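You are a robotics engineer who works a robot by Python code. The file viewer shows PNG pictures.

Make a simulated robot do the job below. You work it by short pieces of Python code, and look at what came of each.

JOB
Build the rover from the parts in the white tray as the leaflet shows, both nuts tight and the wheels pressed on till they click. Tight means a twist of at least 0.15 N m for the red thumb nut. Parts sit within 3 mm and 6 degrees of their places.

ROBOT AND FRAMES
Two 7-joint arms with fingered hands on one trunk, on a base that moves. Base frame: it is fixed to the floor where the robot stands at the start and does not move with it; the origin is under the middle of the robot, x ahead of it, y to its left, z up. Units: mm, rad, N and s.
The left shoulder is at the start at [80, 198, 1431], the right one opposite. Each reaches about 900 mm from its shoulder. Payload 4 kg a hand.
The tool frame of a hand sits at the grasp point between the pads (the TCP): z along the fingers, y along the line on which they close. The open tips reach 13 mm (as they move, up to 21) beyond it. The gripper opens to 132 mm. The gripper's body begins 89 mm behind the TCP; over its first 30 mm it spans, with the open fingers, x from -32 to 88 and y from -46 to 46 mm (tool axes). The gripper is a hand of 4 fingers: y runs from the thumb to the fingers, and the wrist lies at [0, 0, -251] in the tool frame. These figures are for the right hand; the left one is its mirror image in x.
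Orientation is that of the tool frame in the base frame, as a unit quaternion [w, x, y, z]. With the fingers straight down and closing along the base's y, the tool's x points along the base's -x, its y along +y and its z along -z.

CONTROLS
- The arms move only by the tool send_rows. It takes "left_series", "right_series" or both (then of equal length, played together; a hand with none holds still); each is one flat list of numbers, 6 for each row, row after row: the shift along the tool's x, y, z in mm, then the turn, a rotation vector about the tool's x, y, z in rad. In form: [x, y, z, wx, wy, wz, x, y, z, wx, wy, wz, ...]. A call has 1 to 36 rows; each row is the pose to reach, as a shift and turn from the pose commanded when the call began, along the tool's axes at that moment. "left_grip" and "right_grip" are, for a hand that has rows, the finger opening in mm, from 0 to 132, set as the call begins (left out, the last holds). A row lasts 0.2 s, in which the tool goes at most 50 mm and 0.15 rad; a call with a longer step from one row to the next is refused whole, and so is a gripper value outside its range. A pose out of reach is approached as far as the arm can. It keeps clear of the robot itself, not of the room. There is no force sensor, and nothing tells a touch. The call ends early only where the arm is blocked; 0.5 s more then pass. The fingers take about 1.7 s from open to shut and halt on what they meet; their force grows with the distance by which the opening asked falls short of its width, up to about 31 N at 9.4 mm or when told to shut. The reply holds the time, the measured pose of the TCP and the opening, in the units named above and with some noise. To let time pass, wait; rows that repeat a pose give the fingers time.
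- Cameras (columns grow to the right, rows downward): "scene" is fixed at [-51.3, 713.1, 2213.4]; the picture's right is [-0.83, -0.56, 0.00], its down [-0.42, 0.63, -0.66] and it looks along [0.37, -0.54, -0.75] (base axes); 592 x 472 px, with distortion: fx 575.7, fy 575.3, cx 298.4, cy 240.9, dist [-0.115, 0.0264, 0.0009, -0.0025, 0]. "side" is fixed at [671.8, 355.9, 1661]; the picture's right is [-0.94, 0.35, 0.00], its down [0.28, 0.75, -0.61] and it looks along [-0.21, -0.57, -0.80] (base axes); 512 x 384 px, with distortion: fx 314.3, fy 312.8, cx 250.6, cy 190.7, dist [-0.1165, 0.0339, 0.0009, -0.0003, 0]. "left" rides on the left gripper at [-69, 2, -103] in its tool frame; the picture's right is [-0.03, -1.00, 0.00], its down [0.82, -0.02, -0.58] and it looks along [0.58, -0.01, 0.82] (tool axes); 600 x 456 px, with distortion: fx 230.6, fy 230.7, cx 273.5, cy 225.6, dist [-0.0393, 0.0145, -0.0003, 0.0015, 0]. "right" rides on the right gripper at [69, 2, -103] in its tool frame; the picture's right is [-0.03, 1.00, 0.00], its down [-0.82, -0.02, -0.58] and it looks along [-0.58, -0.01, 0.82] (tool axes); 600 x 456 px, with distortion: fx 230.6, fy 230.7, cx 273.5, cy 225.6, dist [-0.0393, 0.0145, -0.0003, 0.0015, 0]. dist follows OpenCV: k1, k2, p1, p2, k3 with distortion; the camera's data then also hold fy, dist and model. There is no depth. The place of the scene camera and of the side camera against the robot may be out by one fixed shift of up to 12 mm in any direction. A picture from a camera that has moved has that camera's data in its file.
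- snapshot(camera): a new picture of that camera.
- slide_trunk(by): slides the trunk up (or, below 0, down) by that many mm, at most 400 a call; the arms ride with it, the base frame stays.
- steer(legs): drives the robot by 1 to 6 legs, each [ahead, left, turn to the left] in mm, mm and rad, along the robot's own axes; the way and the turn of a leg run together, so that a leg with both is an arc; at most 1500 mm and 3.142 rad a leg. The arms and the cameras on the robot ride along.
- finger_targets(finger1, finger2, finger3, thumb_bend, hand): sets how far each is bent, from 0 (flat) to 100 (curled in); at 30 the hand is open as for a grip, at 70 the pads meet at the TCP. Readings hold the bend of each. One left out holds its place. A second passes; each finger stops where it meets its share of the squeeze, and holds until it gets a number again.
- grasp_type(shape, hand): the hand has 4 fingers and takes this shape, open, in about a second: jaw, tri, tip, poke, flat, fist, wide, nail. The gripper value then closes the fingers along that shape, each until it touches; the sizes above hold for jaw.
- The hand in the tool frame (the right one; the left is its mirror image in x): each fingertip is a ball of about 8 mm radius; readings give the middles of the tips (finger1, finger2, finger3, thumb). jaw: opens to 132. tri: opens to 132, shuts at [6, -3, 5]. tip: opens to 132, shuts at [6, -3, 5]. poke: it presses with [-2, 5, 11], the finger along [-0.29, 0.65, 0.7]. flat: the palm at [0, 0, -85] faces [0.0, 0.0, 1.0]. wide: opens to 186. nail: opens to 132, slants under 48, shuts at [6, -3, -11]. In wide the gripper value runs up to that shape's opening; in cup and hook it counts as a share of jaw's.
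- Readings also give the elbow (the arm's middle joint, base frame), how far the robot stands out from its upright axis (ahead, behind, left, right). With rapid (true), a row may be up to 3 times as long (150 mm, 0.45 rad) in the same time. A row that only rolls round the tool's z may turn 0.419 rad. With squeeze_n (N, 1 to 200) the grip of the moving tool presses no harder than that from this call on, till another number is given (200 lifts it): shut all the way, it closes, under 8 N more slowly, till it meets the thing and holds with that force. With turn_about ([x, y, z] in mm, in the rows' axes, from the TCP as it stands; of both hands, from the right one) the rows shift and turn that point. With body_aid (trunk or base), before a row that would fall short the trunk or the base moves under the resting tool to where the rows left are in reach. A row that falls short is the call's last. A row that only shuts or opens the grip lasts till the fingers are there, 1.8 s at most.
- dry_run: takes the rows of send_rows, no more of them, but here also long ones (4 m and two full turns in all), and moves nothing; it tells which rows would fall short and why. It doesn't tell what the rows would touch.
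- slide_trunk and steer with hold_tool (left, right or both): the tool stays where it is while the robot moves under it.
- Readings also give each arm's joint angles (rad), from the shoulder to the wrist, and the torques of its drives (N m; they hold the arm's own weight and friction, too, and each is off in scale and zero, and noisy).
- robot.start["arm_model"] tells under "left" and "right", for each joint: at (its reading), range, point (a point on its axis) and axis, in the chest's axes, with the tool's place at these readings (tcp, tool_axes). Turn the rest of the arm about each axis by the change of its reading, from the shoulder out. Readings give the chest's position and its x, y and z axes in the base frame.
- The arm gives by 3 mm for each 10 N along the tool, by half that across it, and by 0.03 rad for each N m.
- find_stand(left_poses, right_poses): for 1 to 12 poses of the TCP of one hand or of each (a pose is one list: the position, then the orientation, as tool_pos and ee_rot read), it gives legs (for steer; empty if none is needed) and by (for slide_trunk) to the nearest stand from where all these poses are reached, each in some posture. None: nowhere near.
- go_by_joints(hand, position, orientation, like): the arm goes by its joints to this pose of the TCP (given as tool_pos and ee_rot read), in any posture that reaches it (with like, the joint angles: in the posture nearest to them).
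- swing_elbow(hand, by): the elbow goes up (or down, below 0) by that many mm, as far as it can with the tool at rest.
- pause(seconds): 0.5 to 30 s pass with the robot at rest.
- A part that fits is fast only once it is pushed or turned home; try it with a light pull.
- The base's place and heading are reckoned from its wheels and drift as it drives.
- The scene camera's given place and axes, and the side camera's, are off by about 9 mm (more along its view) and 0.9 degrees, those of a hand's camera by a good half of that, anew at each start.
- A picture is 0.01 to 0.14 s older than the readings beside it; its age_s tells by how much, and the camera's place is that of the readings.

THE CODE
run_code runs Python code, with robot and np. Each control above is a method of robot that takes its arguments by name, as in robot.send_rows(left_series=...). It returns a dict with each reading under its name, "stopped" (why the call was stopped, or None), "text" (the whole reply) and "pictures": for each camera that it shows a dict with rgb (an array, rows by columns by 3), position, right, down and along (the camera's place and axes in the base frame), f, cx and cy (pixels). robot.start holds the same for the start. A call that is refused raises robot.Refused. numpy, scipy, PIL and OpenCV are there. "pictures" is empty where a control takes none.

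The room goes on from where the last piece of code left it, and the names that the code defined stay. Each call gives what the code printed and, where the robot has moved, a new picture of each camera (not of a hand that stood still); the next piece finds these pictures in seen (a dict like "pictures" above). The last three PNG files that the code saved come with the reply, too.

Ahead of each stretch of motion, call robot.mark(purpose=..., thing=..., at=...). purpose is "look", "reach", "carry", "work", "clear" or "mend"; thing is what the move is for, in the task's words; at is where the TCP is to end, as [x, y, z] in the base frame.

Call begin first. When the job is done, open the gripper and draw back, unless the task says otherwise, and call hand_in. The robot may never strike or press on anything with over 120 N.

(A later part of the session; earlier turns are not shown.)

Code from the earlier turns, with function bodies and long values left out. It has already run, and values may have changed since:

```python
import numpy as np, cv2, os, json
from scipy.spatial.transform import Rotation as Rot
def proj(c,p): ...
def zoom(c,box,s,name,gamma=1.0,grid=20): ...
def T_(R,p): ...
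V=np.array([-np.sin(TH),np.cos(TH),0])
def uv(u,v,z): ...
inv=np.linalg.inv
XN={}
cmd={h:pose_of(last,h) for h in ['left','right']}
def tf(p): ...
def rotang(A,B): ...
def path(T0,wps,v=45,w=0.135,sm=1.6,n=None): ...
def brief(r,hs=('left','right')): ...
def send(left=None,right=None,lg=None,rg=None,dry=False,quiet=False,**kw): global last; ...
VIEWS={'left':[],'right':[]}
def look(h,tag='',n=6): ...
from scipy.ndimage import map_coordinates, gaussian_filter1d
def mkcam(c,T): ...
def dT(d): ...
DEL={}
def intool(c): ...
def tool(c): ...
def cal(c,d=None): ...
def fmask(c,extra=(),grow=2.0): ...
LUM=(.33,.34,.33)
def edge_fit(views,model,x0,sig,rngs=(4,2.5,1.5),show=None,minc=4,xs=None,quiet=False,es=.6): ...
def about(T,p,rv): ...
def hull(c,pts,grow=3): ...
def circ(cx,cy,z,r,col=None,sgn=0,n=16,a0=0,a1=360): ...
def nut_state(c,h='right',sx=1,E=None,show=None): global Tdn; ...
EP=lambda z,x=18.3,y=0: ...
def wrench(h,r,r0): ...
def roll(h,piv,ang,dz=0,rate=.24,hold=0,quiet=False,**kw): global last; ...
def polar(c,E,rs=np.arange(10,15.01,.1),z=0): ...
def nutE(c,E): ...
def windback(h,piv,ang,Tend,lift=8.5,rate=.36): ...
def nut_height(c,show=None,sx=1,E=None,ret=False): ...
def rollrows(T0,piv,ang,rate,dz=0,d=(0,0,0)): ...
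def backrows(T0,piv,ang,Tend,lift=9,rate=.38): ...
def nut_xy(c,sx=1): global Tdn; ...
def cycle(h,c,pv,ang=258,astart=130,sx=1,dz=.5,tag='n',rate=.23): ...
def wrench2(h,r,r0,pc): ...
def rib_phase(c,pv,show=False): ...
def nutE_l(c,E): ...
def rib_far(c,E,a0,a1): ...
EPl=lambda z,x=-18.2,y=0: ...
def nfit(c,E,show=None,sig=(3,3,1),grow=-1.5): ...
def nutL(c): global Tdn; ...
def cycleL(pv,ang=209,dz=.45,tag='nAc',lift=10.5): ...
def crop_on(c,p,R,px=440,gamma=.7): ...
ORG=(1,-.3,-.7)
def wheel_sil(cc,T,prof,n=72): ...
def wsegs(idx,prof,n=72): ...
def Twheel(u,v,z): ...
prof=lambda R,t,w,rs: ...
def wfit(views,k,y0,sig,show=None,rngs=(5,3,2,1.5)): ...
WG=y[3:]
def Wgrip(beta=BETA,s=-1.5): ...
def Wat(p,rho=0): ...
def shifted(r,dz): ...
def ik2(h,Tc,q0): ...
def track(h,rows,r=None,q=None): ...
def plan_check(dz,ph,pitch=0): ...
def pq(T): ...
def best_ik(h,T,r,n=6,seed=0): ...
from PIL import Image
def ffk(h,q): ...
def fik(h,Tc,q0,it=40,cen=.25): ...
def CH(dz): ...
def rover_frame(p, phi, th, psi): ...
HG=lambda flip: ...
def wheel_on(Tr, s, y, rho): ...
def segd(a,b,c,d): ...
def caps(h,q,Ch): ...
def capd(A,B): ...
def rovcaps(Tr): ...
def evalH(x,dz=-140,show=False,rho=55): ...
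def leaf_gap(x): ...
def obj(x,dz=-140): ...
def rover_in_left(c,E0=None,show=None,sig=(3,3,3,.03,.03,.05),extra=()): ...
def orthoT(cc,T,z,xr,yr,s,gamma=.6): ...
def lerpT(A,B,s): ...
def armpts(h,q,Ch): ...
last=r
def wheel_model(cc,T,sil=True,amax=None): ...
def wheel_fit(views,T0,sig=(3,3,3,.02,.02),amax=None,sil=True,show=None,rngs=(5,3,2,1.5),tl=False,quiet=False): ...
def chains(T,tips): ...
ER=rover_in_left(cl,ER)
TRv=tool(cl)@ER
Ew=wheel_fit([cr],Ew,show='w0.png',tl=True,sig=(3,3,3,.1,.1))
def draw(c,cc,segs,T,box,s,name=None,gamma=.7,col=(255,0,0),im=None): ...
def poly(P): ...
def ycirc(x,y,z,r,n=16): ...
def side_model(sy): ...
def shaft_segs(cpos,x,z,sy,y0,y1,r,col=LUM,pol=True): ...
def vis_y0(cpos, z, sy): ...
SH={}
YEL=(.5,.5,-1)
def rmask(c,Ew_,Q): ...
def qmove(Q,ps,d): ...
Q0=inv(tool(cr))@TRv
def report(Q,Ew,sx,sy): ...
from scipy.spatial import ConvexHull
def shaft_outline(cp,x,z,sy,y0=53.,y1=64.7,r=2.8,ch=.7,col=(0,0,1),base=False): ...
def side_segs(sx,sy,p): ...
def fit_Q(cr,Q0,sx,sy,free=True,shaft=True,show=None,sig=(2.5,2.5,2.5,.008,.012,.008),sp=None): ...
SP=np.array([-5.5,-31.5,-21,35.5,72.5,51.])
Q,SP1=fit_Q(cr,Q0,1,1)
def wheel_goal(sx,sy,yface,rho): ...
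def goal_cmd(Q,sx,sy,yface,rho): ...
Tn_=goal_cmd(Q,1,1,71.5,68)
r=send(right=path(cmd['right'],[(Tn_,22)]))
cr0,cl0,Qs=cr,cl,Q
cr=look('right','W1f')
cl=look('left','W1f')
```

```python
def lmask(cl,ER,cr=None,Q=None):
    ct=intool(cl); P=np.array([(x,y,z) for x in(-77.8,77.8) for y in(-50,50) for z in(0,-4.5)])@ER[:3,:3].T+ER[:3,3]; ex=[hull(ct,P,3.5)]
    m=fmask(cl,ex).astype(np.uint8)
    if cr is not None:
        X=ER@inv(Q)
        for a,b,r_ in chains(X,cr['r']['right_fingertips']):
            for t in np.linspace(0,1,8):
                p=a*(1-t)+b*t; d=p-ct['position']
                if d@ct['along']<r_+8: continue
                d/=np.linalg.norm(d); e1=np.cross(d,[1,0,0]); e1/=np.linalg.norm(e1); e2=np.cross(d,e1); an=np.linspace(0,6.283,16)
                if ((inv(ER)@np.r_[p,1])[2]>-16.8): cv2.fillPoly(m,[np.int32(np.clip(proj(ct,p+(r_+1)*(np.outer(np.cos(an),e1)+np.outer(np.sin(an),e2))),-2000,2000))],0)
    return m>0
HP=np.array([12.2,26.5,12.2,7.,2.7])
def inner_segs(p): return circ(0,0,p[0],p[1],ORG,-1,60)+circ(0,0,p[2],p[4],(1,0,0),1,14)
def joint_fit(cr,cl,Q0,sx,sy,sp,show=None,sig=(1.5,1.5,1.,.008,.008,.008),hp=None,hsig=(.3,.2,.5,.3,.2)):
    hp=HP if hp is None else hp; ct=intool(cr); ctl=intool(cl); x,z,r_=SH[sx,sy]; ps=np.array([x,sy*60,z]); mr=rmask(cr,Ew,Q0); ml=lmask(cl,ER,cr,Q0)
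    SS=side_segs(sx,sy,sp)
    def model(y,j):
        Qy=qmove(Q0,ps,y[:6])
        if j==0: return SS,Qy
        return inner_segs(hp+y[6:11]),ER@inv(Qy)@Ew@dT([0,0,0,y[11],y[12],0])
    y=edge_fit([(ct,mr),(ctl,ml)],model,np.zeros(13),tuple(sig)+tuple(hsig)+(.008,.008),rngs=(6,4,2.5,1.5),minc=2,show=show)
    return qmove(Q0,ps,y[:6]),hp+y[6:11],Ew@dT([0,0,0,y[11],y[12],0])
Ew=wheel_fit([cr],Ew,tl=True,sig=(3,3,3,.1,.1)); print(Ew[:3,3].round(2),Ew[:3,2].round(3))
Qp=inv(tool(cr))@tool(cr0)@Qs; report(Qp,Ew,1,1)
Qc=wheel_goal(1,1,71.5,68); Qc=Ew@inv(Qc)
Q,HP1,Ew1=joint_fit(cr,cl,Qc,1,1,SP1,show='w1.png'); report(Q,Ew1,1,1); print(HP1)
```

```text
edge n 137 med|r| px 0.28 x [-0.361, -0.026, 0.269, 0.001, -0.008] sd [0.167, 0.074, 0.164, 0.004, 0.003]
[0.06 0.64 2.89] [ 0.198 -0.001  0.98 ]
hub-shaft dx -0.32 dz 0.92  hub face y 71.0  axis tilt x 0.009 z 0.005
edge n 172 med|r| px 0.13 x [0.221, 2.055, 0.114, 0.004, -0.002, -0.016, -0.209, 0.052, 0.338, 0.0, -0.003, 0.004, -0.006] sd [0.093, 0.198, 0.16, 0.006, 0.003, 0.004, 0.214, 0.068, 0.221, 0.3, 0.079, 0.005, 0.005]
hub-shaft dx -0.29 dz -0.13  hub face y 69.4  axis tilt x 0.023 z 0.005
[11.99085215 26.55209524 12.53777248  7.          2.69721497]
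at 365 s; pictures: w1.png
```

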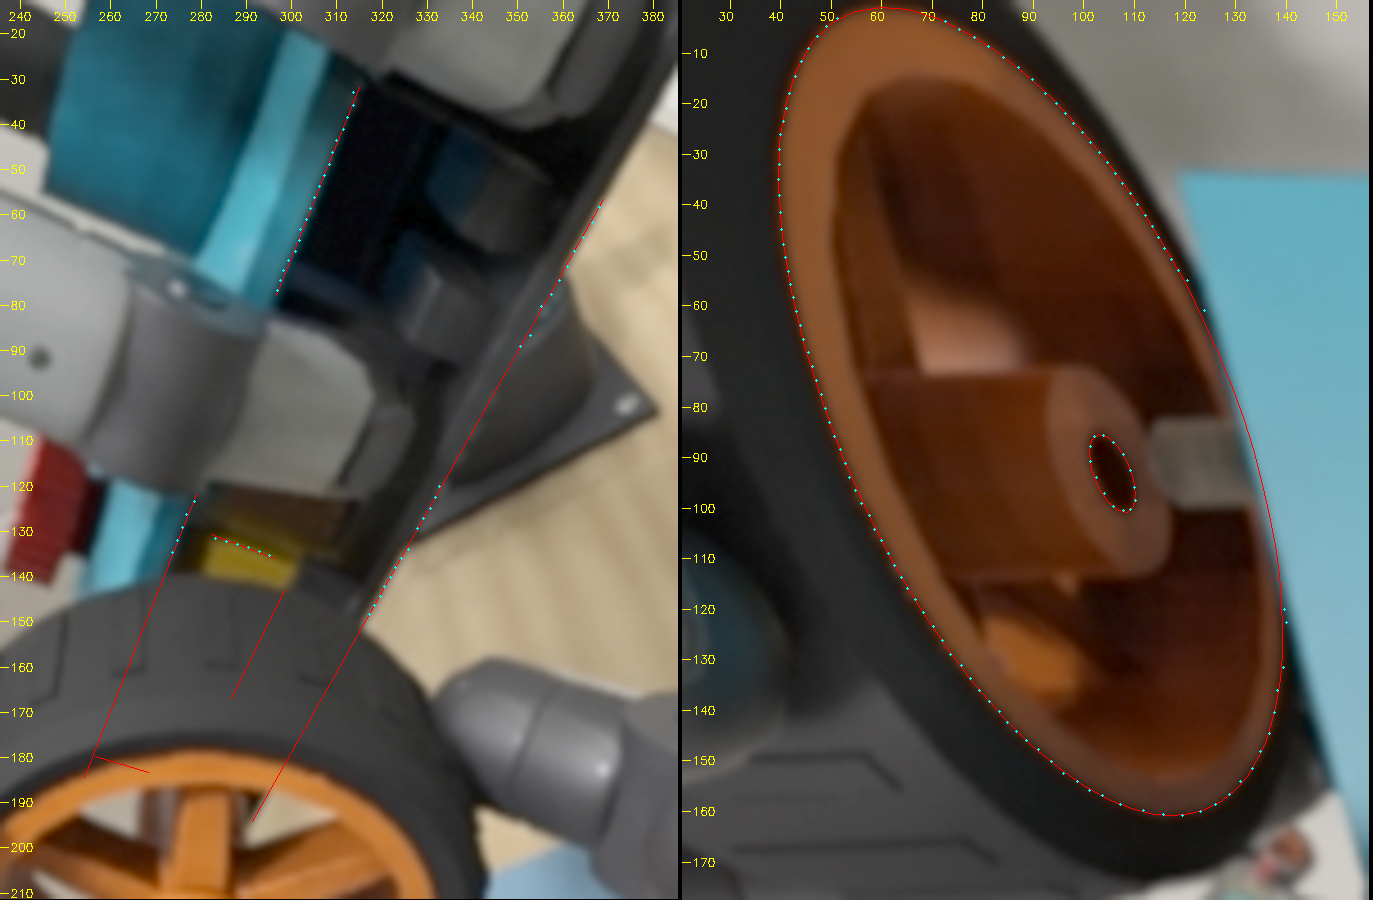

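```python
ccl=mkcam(cl,inv(ER)@XN['left']@dT(DEL['left']))
xs_=edge_fit([(ccl,fmask(cl))],lambda y,j:(sum([shaft_segs(ccl['position'],y[0],-16.8,1,a,a+1.2,y[1],(0,0,1)) for a in (59.5,60.7,61.9)],[]),np.eye(4)),[61.5,2.9],(1.5,.3),rngs=(3,2,1.5),minc=2)
SH[1,1][0]=xs_[0]; Ew=Ew1; report(Q,Ew,1,1)
r_b=last; l_b=last
Ta=goal_cmd(Q,1,1,67.5,68); Tb=goal_cmd(Q,1,1,59.5,68)
robot.mark(purpose='work',thing='first wheel',at=goal_cmd(Q,1,1,52.7,68)[:3,3].round(1).tolist())
rows=[lerpT(cmd['right'],Ta,.6),Ta]+[lerpT(Ta,Tb,s) for s in (.15,.35,.6,.85,1)]
r=send(right=rows); print(r['right_fingertips'],r['left_fingertips'])
wrench('right',r,r_b); wrench('left',r,r_b)
cr=look('right','W1g'); cl=look('left','W1g'); ERp=ER; ER=rover_in_left(cl,ER)
zoom(cl,(20,0,220,220),5,'w2.png',gamma=.7);
Ew=wheel_fit([cr],Ew,tl=True,sig=(3,3,3,.1,.1)); print(Ew[:3,3].round(2),Ew[:3,2].round(3))
Q,_,Ew1=joint_fit(cr,cl,inv(tool(cr))@tool(cl)@ER@inv(inv(tool(VIEWS['right'][-2]))@tool(VIEWS['left'][-2])@ERp)@Q,1,1,SP1,hp=HP1,hsig=(.1,.05,.1,.1,.1),sig=(2,2,2,.02,.02,.02),show='w1.png'); report(Q,Ew1,1,1);
```

```text
edge n 6 med|r| px 0.07 x [61.978, 3.052] sd [0.089, 0.085]
hub-shaft dx -0.77 dz -0.13  hub face y 69.4  axis tilt x 0.023 z 0.005
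right uvz [523.4  64.7 966.5] meas-cmd [-0.5 -2.1 -2.1] [-0.004  0.002  0.001] open 49.0 q [-0.55, -0.27, 1.23, 0.55, 1.78, -1.31, 0.92] tau [-0.64, 10.29, 12.2, 6.8, 1.05, 0.3, -0.04]
t 366.9 stopped None [] trunk [-702.0, 138.0]
[[18.2, 32.2, 4.7], [-18.1, 31.8, 5.2], [-18.3, -31.4, 3.3], [18.5, -32.0, 3.5]] [[-17.6, 50.0, 5.1], [17.3, 50.0, 5.2], [17.5, -52.0, 4.9], [-19.3, -52.7, 5.0]]
F(u,v,z) [ 0.3  1.  -1. ] F tool [-0.5  0.8  1.2] M tool [0.24 0.02 0.03] dtau [0.36, 0.24, 0.19, 0.59, 0.03, 0.07, -0.03]
F(u,v,z) [ 0.3  2.1 -0.1] F tool [ 0.2 -2.   0.5] M tool [-0.43  0.09  0.05] dtau [-0.5, -0.31, 0.12, 0.13, 0.0, 0.0, 0.05]
edge n 300 med|r| px 0.23 x [0.039, 0.022, 0.118, 0.001, -0.001, -0.001] sd [0.018, 0.041, 0.051, 0.001, 0.001, 0.0]
edge n 129 med|r| px 0.26 x [-0.413, 0.085, 0.196, -0.004, 0.0] sd [0.182, 0.074, 0.178, 0.004, 0.003]
[-0.31  0.73  3.16] [ 0.193 -0.001  0.981]
edge n 128 med|r| px 0.12 x [1.493, 0.182, -2.152, 0.005, 0.001, -0.006, 0.011, 0.014, -0.019, 0.0, -0.031, 0.0, 0.001] sd [0.105, 0.13, 0.174, 0.007, 0.003, 0.006, 0.088, 0.043, 0.087, 0.1, 0.091, 0.006, 0.006]
hub-shaft dx -0.04 dz -0.33  hub face y 59.5  axis tilt x 0.006 z -0.005
at 367 s; pictures: scene, right, side, w2.png, w1.png
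```

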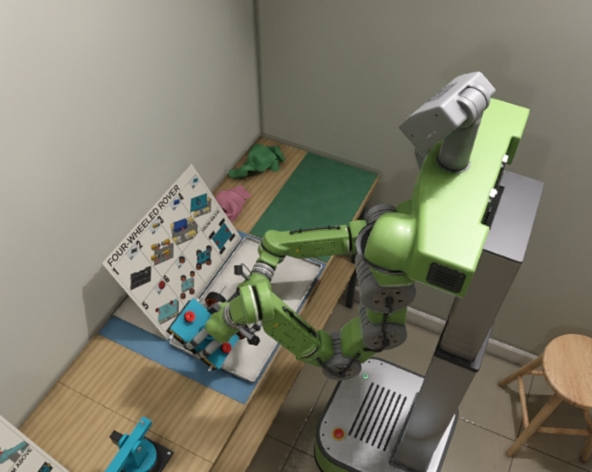

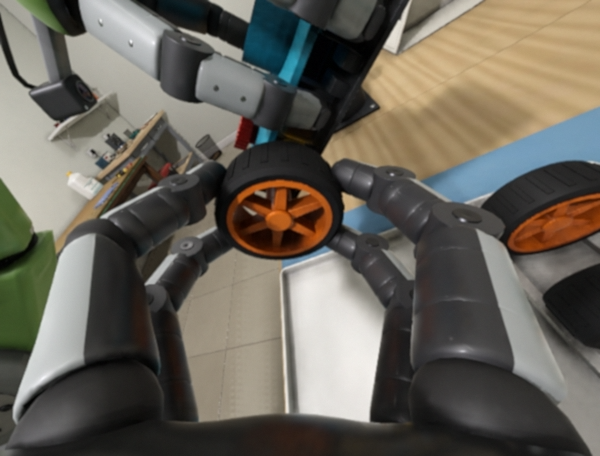

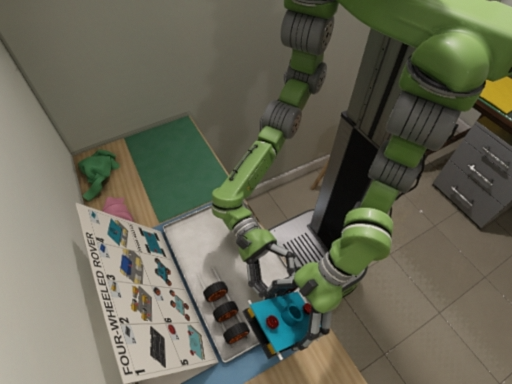

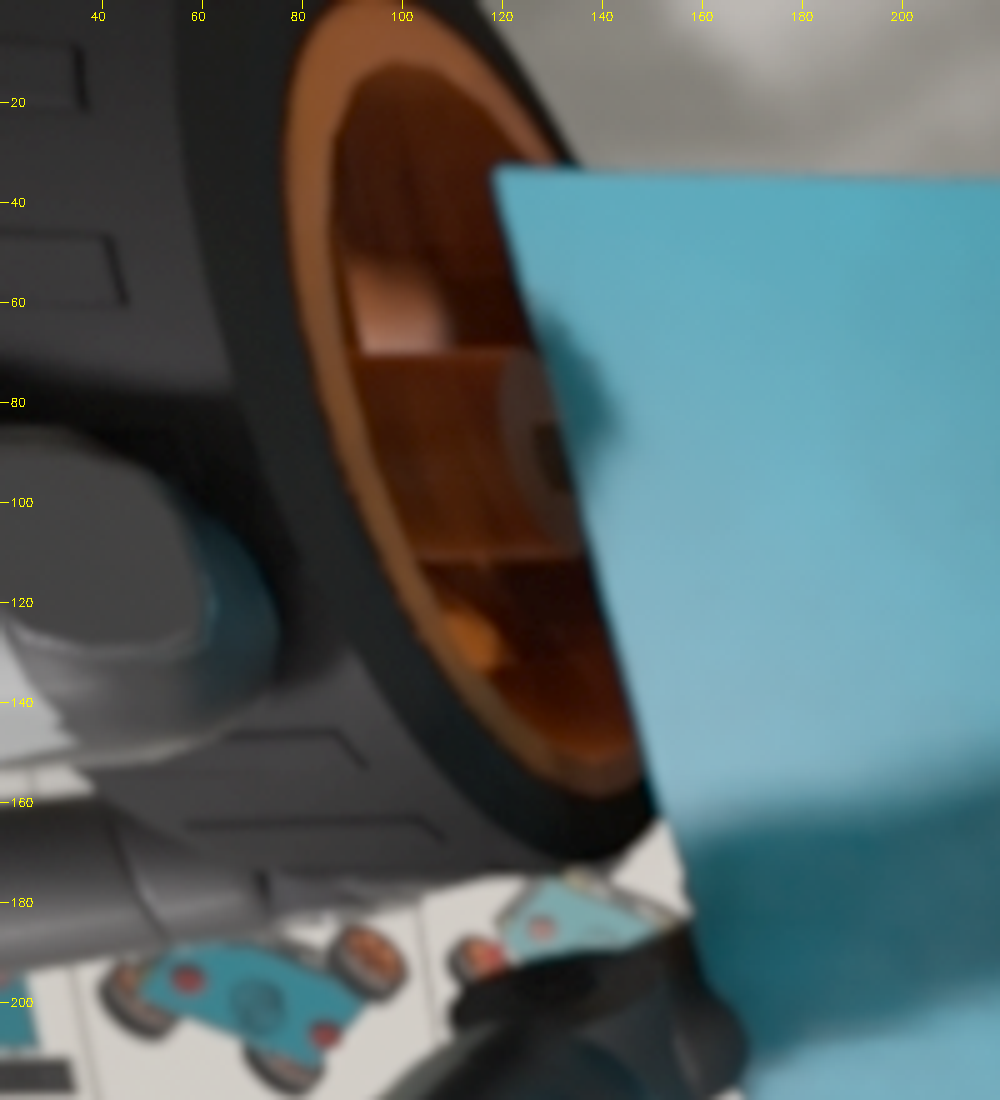

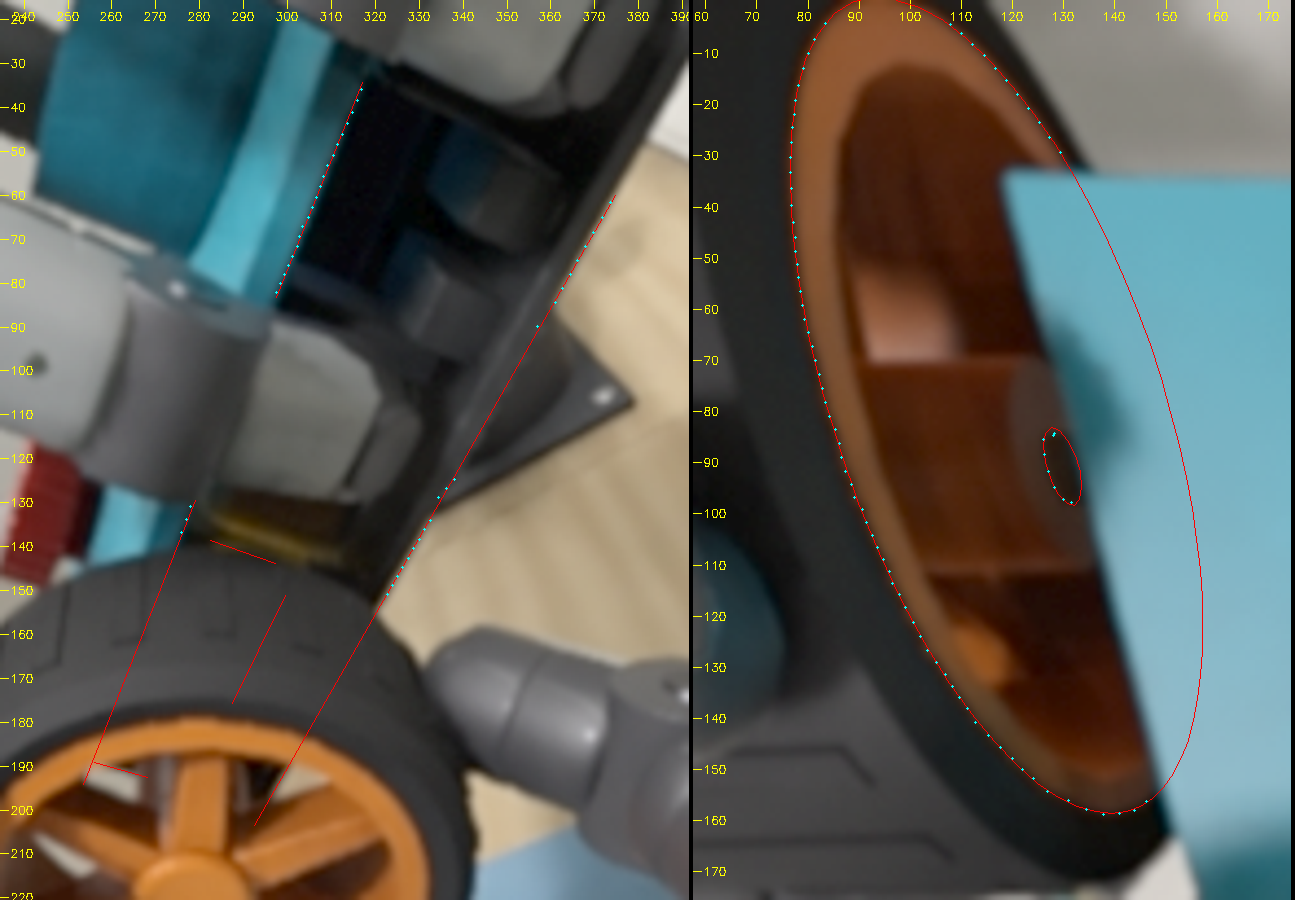

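```python
def status(tag,sx,sy,sp,ydelta=0,show=None):
    global cr,cl,ER,Ew,Q
    Wp=inv(Q)@Ew; Wp[1,3]+=sy*ydelta
    cr=look('right',tag); cl=look('left',tag)
    ct=intool(cl); an=np.radians(np.arange(0,360,10)); P=np.concatenate([np.c_[r_*np.cos(an),r_*np.sin(an),np.full(36,z)] for z,r_ in prof(*WG[:4])])
    ex=[]
    for W in [Wp]+WON:
        X=ER@W; PP=P@X[:3,:3].T+X[:3,3]; PP=PP[(P@W[:3,:3].T+W[:3,3])[:,2]>-1]; ex.append(hull(ct,PP,2))
    ER=rover_in_left(cl,ER,extra=ex)
    Ew=wheel_fit([cr],Ew,tl=True,sig=(3,3,3,.1,.1),quiet=True)
    Q,_,Ew1=joint_fit(cr,cl,Ew@inv(Wp),sx,sy,sp,hp=HP1,hsig=(.1,.05,.1,.1,.1),sig=(2,2,2,.02,.02,.02),show=show)
    print('wheel in hand',Ew[:3,3].round(2),Ew[:3,2].round(3),'rover in hand',ER[:3,3].round(2),Rot.from_matrix(np.diag([-1,1,-1])@ER[:3,:3]).as_rotvec().round(3))
    return report(Q,Ew1,sx,sy)
WON=[]
T0=cmd['right']; ax=(T0@Ew)[:3,2]; Tax=T0.copy(); y_ax=59.5
def at_y(y): T=Tax.copy(); T[:3,3]+=ax*(y_ax-y); return T
r=send(right=[at_y(y) for y in (58,55.5,53,51,49,48)]); print(r['right_fingertips'],r['left_fingertips']); brief(r,('left',))
wrench('right',r,r_b); wrench('left',r,r_b)
W=status('W1h',1,1,SP1,-5,show='w1.png')
```

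```text
right uvz [524.   73.6 966.6] meas-cmd [-0.1 -4.7 -2. ] [-0.004  0.002  0.001] open 49.1 q [-0.56, -0.25, 1.22, 0.54, 1.77, -1.28, 0.91] tau [-2.59, 13.29, 13.51, 7.93, 1.64, 1.03, -0.05]
t 368.6 stopped None [] trunk [-702.0, 138.0]
[[18.1, 32.8, 5.1], [-18.1, 31.8, 5.2], [-18.3, -31.4, 3.3], [18.5, -32.0, 3.5]] [[-18.1, 48.9, 4.6], [18.3, 49.5, 5.0], [17.5, -52.0, 4.9], [-17.4, -54.0, 4.4]]
left uvz [ 569.1  145.3 1012.9] meas-cmd [1.7 5.1 1.2] [ 0.011  0.002 -0.002] open 84.4 q [0.51, -0.09, 0.4, 2.27, 1.31, -2.61, -0.83] tau [-2.58, 7.16, 8.57, 6.11, 1.68, 1.79, 0.09]
t 368.6 stopped None [] trunk [-702.0, 138.0]
F(u,v,z) [-3.1 -8.6 -1.3] F tool [-4.3 -2.  -7.9] M tool [-0.24  0.07  0.04] dtau [-1.59, 3.24, 1.5, 1.72, 0.62, 0.8, -0.04]
F(u,v,z) [0.7 9.2 1.5] F tool [ 1.3 -9.2 -0.1] M tool [-0.34  0.07  0.25] dtau [-3.0, -2.14, -1.01, -0.37, 1.48, 1.03, 0.25]
edge n 304 med|r| px 0.24 x [-0.105, -0.686, 0.192, -0.006, 0.007, -0.007] sd [0.018, 0.041, 0.051, 0.001, 0.001, 0.0]
edge n 117 med|r| px 0.12 x [0.095, -0.603, 0.182, -0.012, 0.002, -0.001, 0.002, 0.002, -0.0, -0.0, -0.0, 0.0, -0.003] sd [0.134, 0.155, 0.188, 0.008, 0.003, 0.005, 0.099, 0.048, 0.1, 0.1, 0.1, 0.007, 0.007]
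wheel in hand [-0.26  0.66  2.55] [0.202 0.002 0.979] rover in hand [-1.03 -0.35 -8.58] [0.06  0.057 0.001]
hub-shaft dx -0.08 dz -0.59  hub face y 55.1  axis tilt x 0.011 z -0.019
at 369 s; pictures: scene, right, side, w1.png
```

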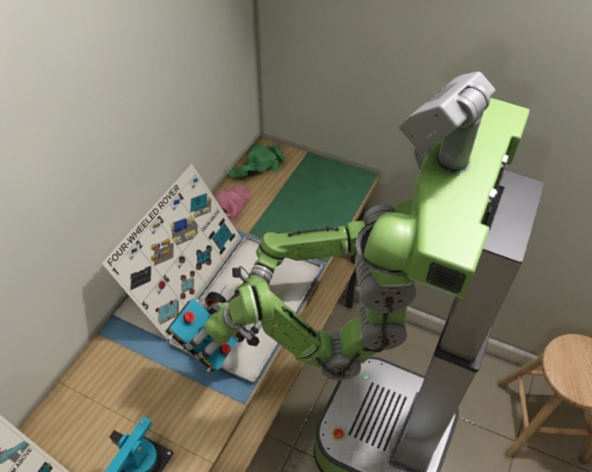

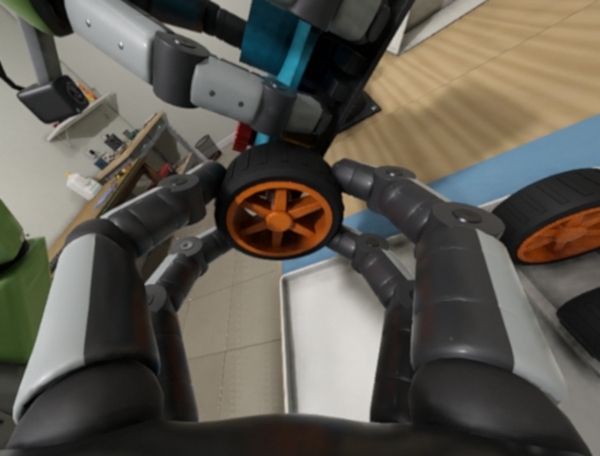

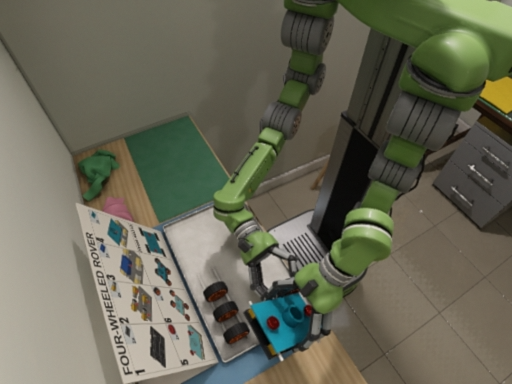

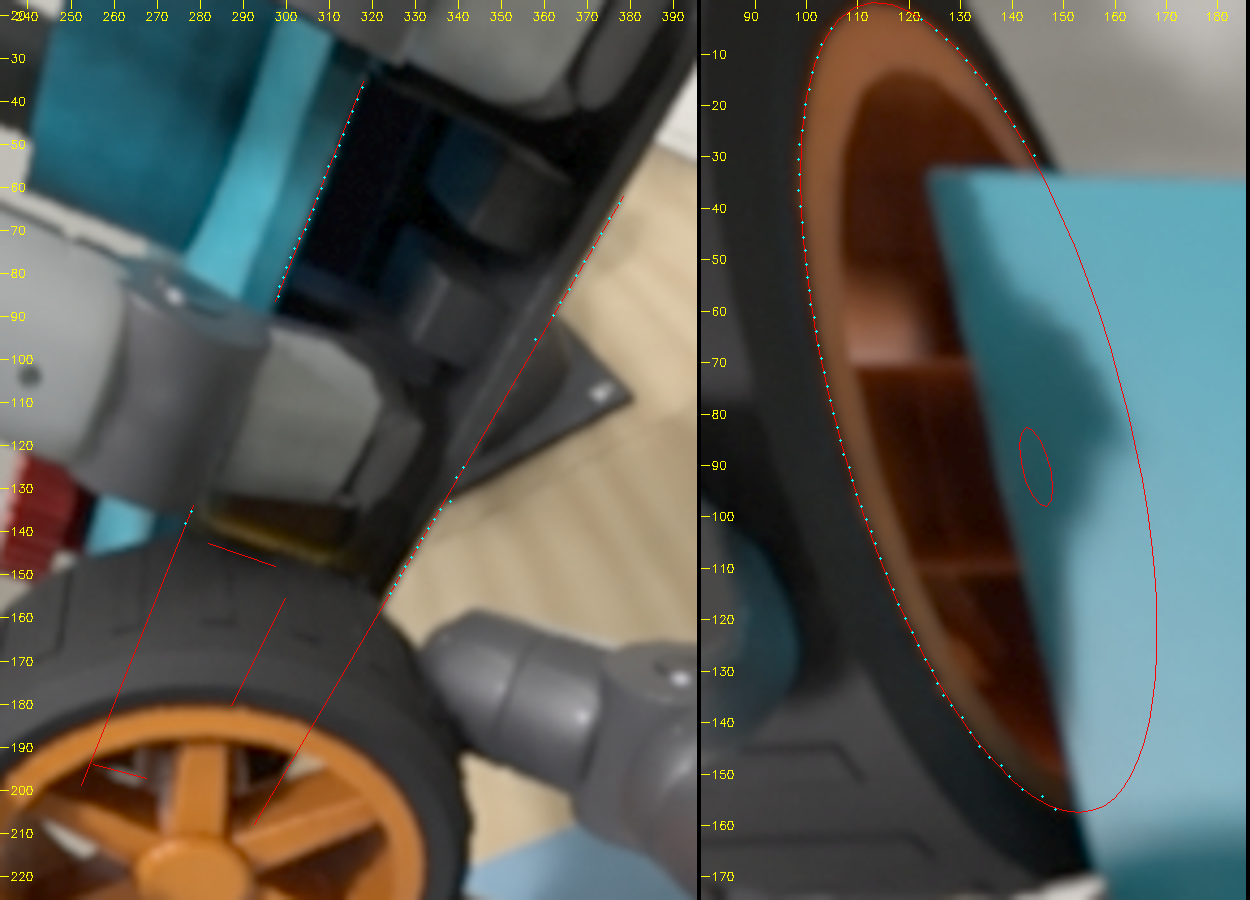

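```python
def tilt_cmd(T,Qm,sx,sy,tx,tz):
    """turn the right tool about the hub so that the wheel axis (in the rover frame) changes by (-tx,-tz)"""
    Rv=T@Qm; a0=np.array([0,-sy,0.]); a1=np.array([tx,-sy,tz]); rv=Rv[:3,:3]@np.cross(a1/np.linalg.norm(a1),a0)
    return about(T,(T@Ew@[0,0,8,1])[:3],rv)
Ts=cmd['right']; Te=tilt_cmd(at_y(41),Q,1,1,.014,-.028)
r=send(right=[lerpT(Ts,Te,s) for s in (.15,.4,.65,.88,1)]); print(r['right_fingertips'],r['left_fingertips']); brief(r,('left',))
wrench('right',r,r_b); wrench('left',r,r_b)
W=status('W1i',1,1,SP1,-1,show='w1.png')
```

```text
right uvz [523.   79.7 965.7] meas-cmd [-1.1 -5.6 -2.6] [-0.008  0.005 -0.001] open 49.2 q [-0.57, -0.22, 1.18, 0.53, 1.81, -1.27, 0.87] tau [-4.4, 14.97, 14.69, 8.36, 1.99, 1.37, 0.05]
t 370.1 stopped None [] trunk [-702.0, 138.0]
[[18.1, 32.8, 5.1], [-17.4, 32.1, 3.7], [-18.3, -31.4, 3.3], [18.5, -32.0, 3.5]] [[-18.3, 48.5, 6.1], [18.0, 47.9, 4.5], [17.4, -53.3, 5.4], [-18.2, -55.3, 4.9]]
left uvz [ 568.   147.2 1013.6] meas-cmd [0.6 7.  1.9] [ 0.025  0.003 -0.006] open 83.9 q [0.51, -0.08, 0.4, 2.27, 1.31, -2.62, -0.84] tau [-4.84, 5.62, 8.22, 6.56, 3.07, 2.87, 0.43]
t 370.1 stopped None [] trunk [-702.0, 138.0]
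F(u,v,z) [ -4.  -15.   -2.1] F tool [ -6.2  -2.4 -14.2] M tool [-0.29  0.15 -0.06] dtau [-3.4, 4.92, 2.68, 2.15, 0.97, 1.14, 0.06]
F(u,v,z) [ 3.5 17.1  1. ] F tool [  3.  -17.    2.6] M tool [-0.39 -0.07  0.59] dtau [-5.26, -3.68, -1.36, 0.08, 2.87, 2.11, 0.59]
edge n 304 med|r| px 0.21 x [-0.121, -1.133, 0.399, -0.012, 0.007, -0.009] sd [0.018, 0.039, 0.047, 0.001, 0.001, 0.0]
edge n 115 med|r| px 0.13 x [-0.015, -0.934, -0.105, -0.003, 0.005, 0.001, 0.001, 0.009, -0.0, 0.0, 0.0, 0.001, -0.001] sd [0.136, 0.16, 0.211, 0.008, 0.004, 0.005, 0.099, 0.048, 0.1, 0.1, 0.1, 0.007, 0.007]
wheel in hand [-0.36  0.54  2.25] [0.204 0.006 0.979] rover in hand [-0.93 -1.5  -8.92] [ 0.048  0.065 -0.007]
hub-shaft dx -0.09 dz -0.48  hub face y 55.1  axis tilt x 0.008 z -0.020
at 370 s; pictures: scene, right, side, w1.png
```

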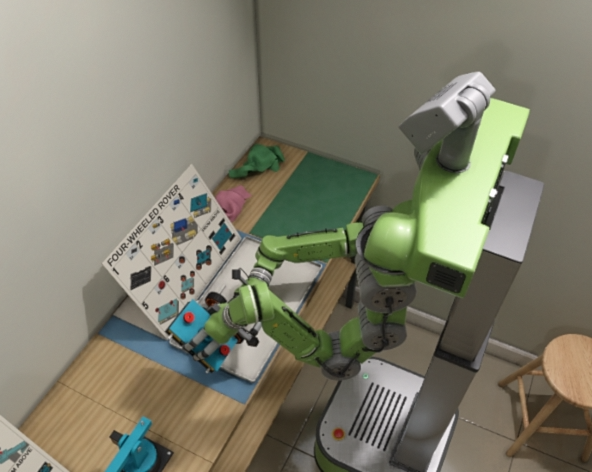

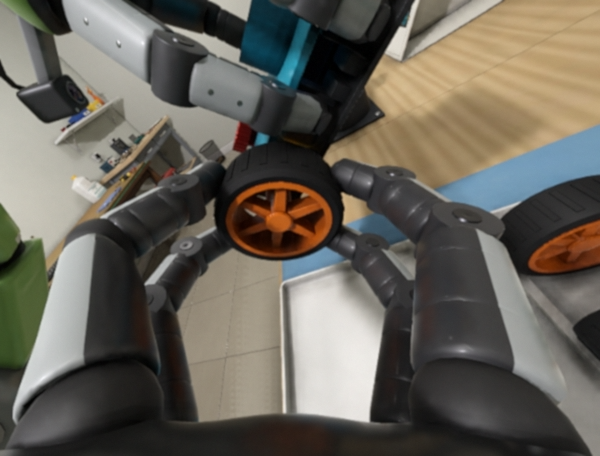

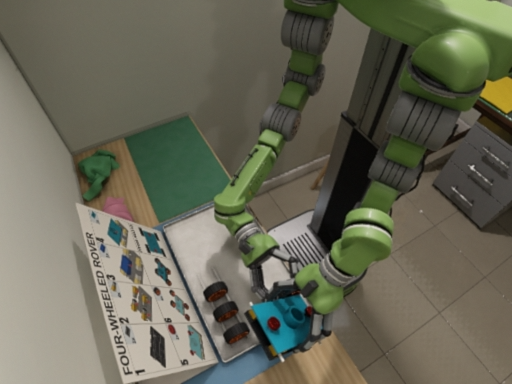

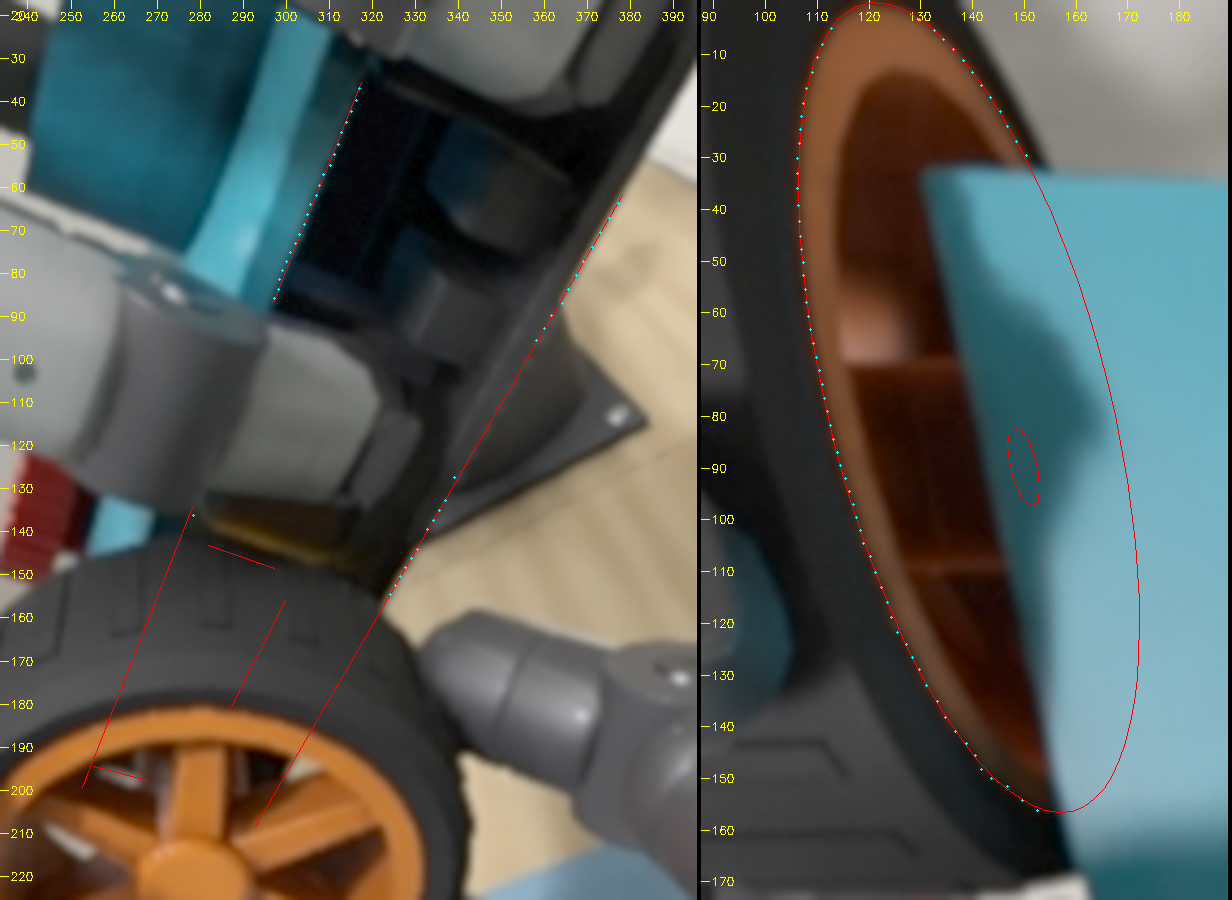

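```python
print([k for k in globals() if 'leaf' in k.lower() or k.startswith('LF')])
c=VIEWS['left'][6]; Image.fromarray(c['rgb']).resize((1200,912),Image.LANCZOS).save('l1.png')
c=[v for v in VIEWS['right'] if v['tag']=='W1a'][0]; Image.fromarray(c['rgb'][150:456,350:600]).resize((1000,1224),Image.LANCZOS).save('l2.png')
Image.fromarray(cr['rgb']).resize((1200,912),Image.LANCZOS).save('l3.png')
```

```text
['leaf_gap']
at 370 s; pictures: l1.png, l2.png, l3.png
```

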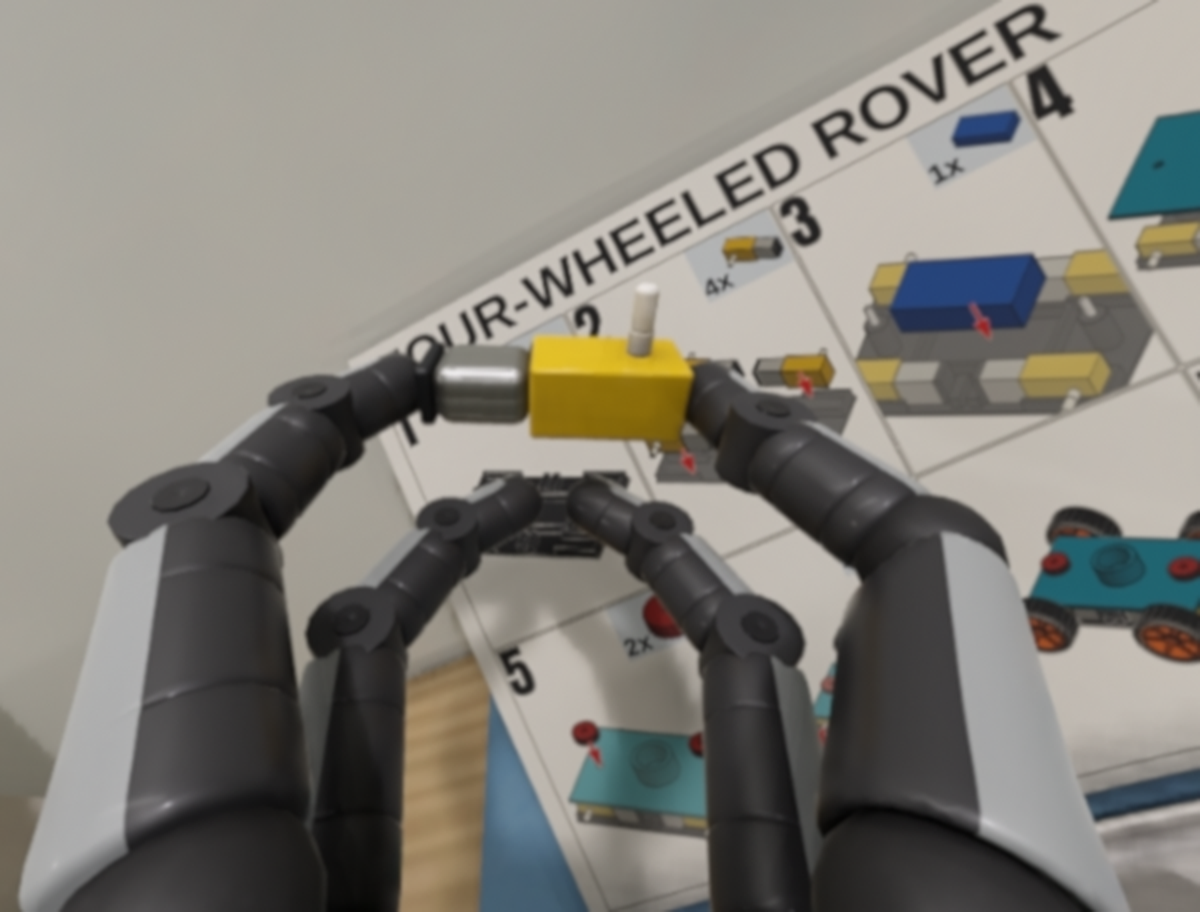

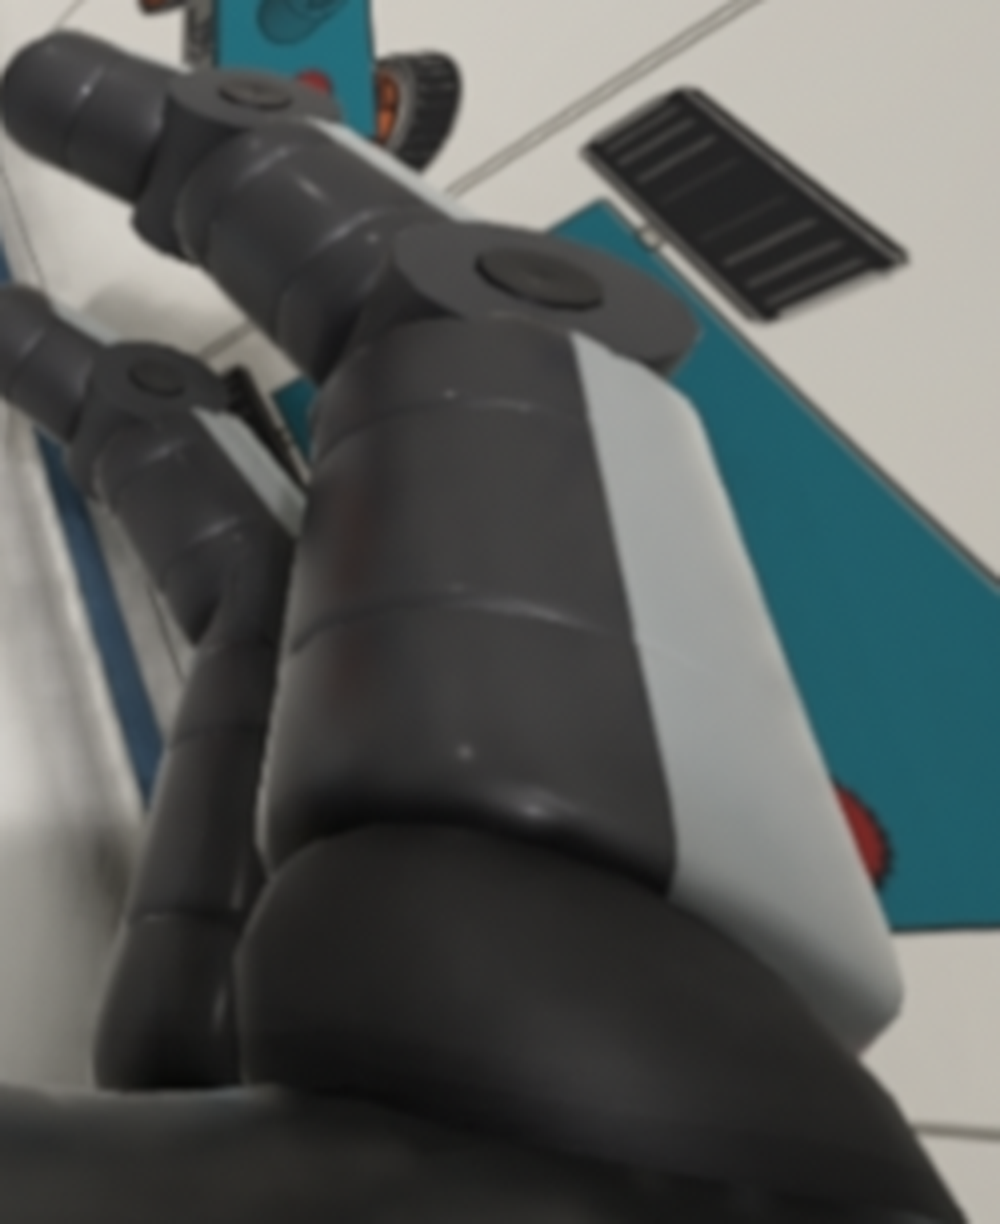

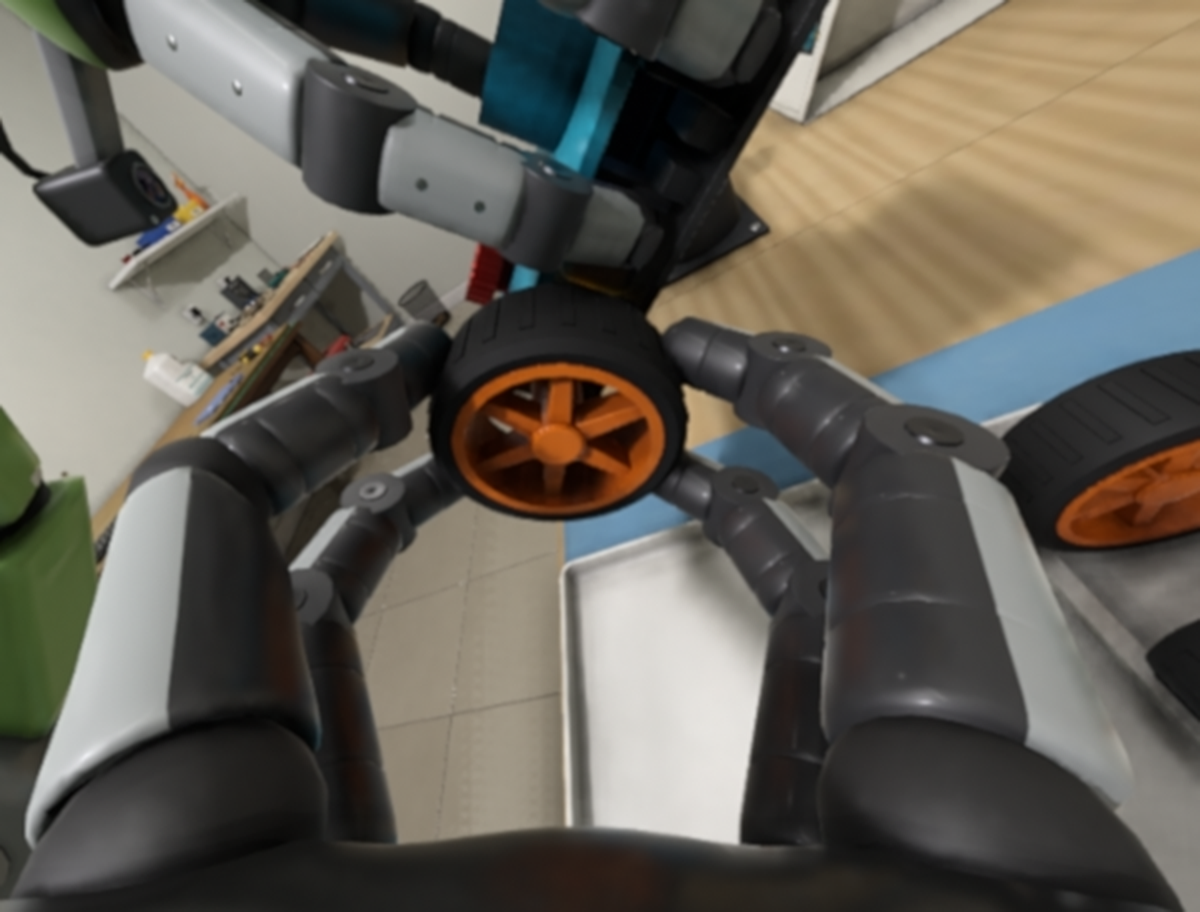

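```python
e2=uv(140,0,261.5); e2/=np.linalg.norm(e2); Tlf=T_(np.c_[-V,e2,np.cross(-V,e2)],uv(735,0,823.5))
ims=[]
for tg in ('W0','W1a'):
    c=[v for v in VIEWS['right'] if v['tag']==tg][0]; ims.append(orthoT(cal(c),Tlf,0,(140,320),(-10,170),3.8,gamma=.7))
Image.fromarray(np.hstack(ims)).save('l1.png')
# views that look most squarely at that panel
pc=(Tlf@[230,70,0,1])[:3]; L=[]
for h in VIEWS:
    for i,c in enumerate(VIEWS[h]):
        try:
            cc=cal(c); px=proj(cc,pc[None])[0]; d=pc-cc['position']
            if 0<px[0]<600 and 0<px[1]<456 and d@cc['along']>0: L.append((round(np.linalg.norm(d)/abs(d@Tlf[:3,2]/np.linalg.norm(d))**.5),h,i,c['tag'],px.round().tolist(),bool(fmask(c)[int(px[1]),int(px[0])])))
        except Exception as e: pass
print(sorted(L)[:25])
```

```text
[(169, 'right', 99, 'W1a', [489.0, 259.0], False), (224, 'left', 3, 'm2b', [396.0, 383.0], False), (253, 'left', 4, 'm2c', [377.0, 282.0], False), (260, 'left', 2, 'm2a', [361.0, 288.0], False), (288, 'right', 98, 'W0', [397.0, 334.0], False), (335, 'right', 25, 'ho2', [165.0, 407.0], False), (335, 'right', 26, 'ho3', [165.0, 407.0], False), (336, 'right', 35, 'ho6', [178.0, 395.0], False), (340, 'right', 34, 'ho5', [178.0, 395.0], False), (345, 'left', 11, 'ho4', [2.0, 285.0], True), (345, 'left', 12, 'ho5', [3.0, 284.0], True), (354, 'right', 30, 'm2h', [50.0, 419.0], False), (356, 'right', 27, 'm2e', [70.0, 381.0], False), (356, 'right', 28, 'm2f', [58.0, 408.0], False), (356, 'right', 29, 'm2g', [50.0, 423.0], False), (362, 'right', 24, 'ho1', [183.0, 353.0], False), (363, 'left', 34, 'Ap3', [87.0, 396.0], False), (363, 'right', 33, 'ho4', [188.0, 353.0], False), (367, 'left', 35, 'Ap4', [194.0, 417.0], False), (367, 'right', 31, 'm2i', [64.0, 402.0], False), (368, 'right', 32, 'm2j',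 [133.0, 344.0], False), (396, 'right', 11, 'm4e', [3.0, 371.0], False), (417, 'right', 46, 'bat6', [26.0, 438.0], False), (418, 'right', 47, 'bat7', [26.0, 437.0], False), (423, 'right', 48, 'batdone', [73.0, 367.0], False)]
at 370 s; pictures: l1.png
```

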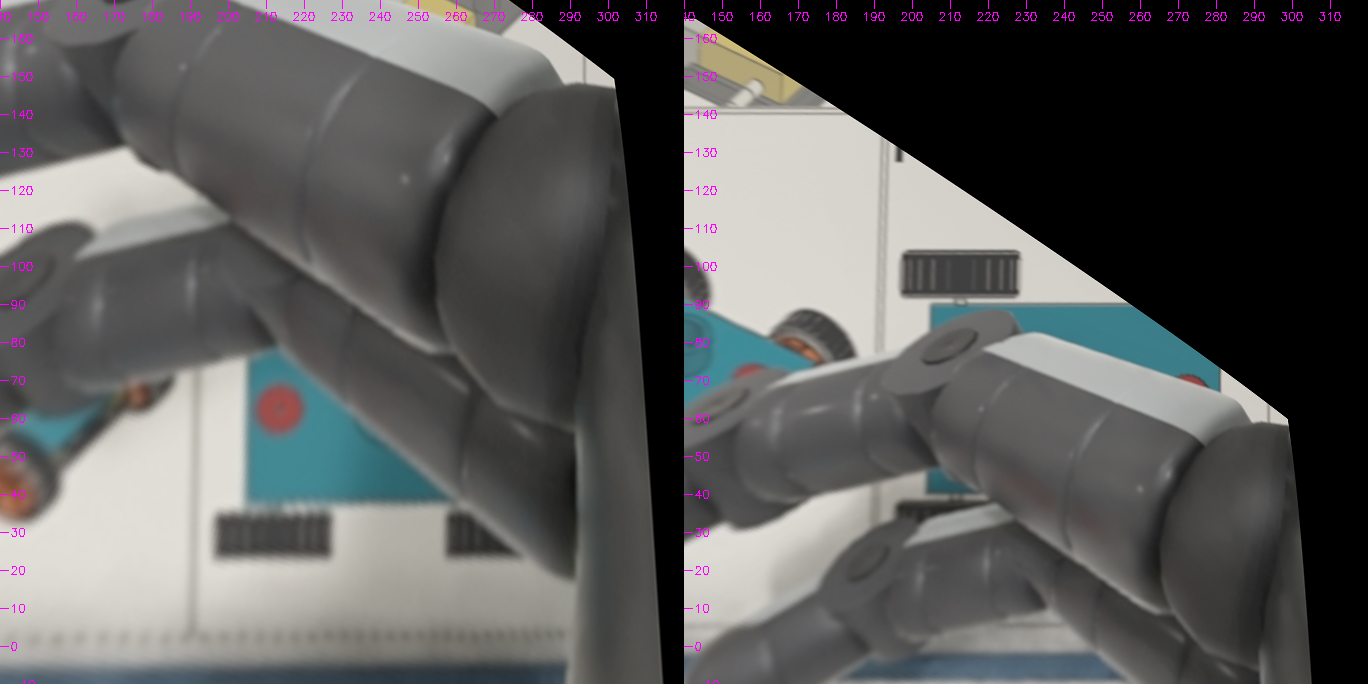

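```python
c=[v for v in VIEWS['right'] if v['tag']=='W1a'][0]
im=orthoT(cal(c),Tlf,0,(190,240),(80,110),24,gamma=.8); Image.fromarray(im).save('l1.png')
def prof_y(c,x0,x1,y0,y1):
    ys=np.arange(y0,y1,.05); xs=np.linspace(x0,x1,12); B,A=np.meshgrid(ys,xs,indexing='ij'); P=np.c_[A.ravel(),B.ravel(),0*A.ravel()]@Tlf[:3,:3].T+Tlf[:3,3]
    px=proj(cal(c),P).astype(np.float32).reshape(*A.shape,2); v=cv2.remap(c['rgb'].astype(np.float32),px[...,0],px[...,1],cv2.INTER_CUBIC).mean(1)[:,0]
    g=gaussian_filter1d(v,3,order=1); i=[k for k in range(1,len(g)-1) if abs(g[k])>1 and abs(g[k])>=abs(g[k-1]) and abs(g[k])>abs(g[k+1])]; return [(round(ys[k],2),round(float(g[k]),1)) for k in i]
print(prof_y(c,206,209,84,108)); print(prof_y(c,206,209,33,44)); print(prof_y(c,216,222,89,108))
```

```text
[(np.float64(85.05), -1.0), (np.float64(89.45), 2.4), (np.float64(90.45), 6.4), (np.float64(91.6), -6.2), (np.float64(92.8), -2.7), (np.float64(103.1), 3.2), (np.float64(103.7), -1.1), (np.float64(104.4), 8.4)]
[(np.float64(34.45), -3.6), (np.float64(38.45), 2.6), (np.float64(40.05), -3.0)]
[(np.float64(89.5), 2.0), (np.float64(90.45), 6.7), (np.float64(91.55), -6.6), (np.float64(92.75), -2.9), (np.float64(103.1), 3.7), (np.float64(103.7), -1.9), (np.float64(104.4), 9.1)]
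at 370 s; pictures: l1.png
```

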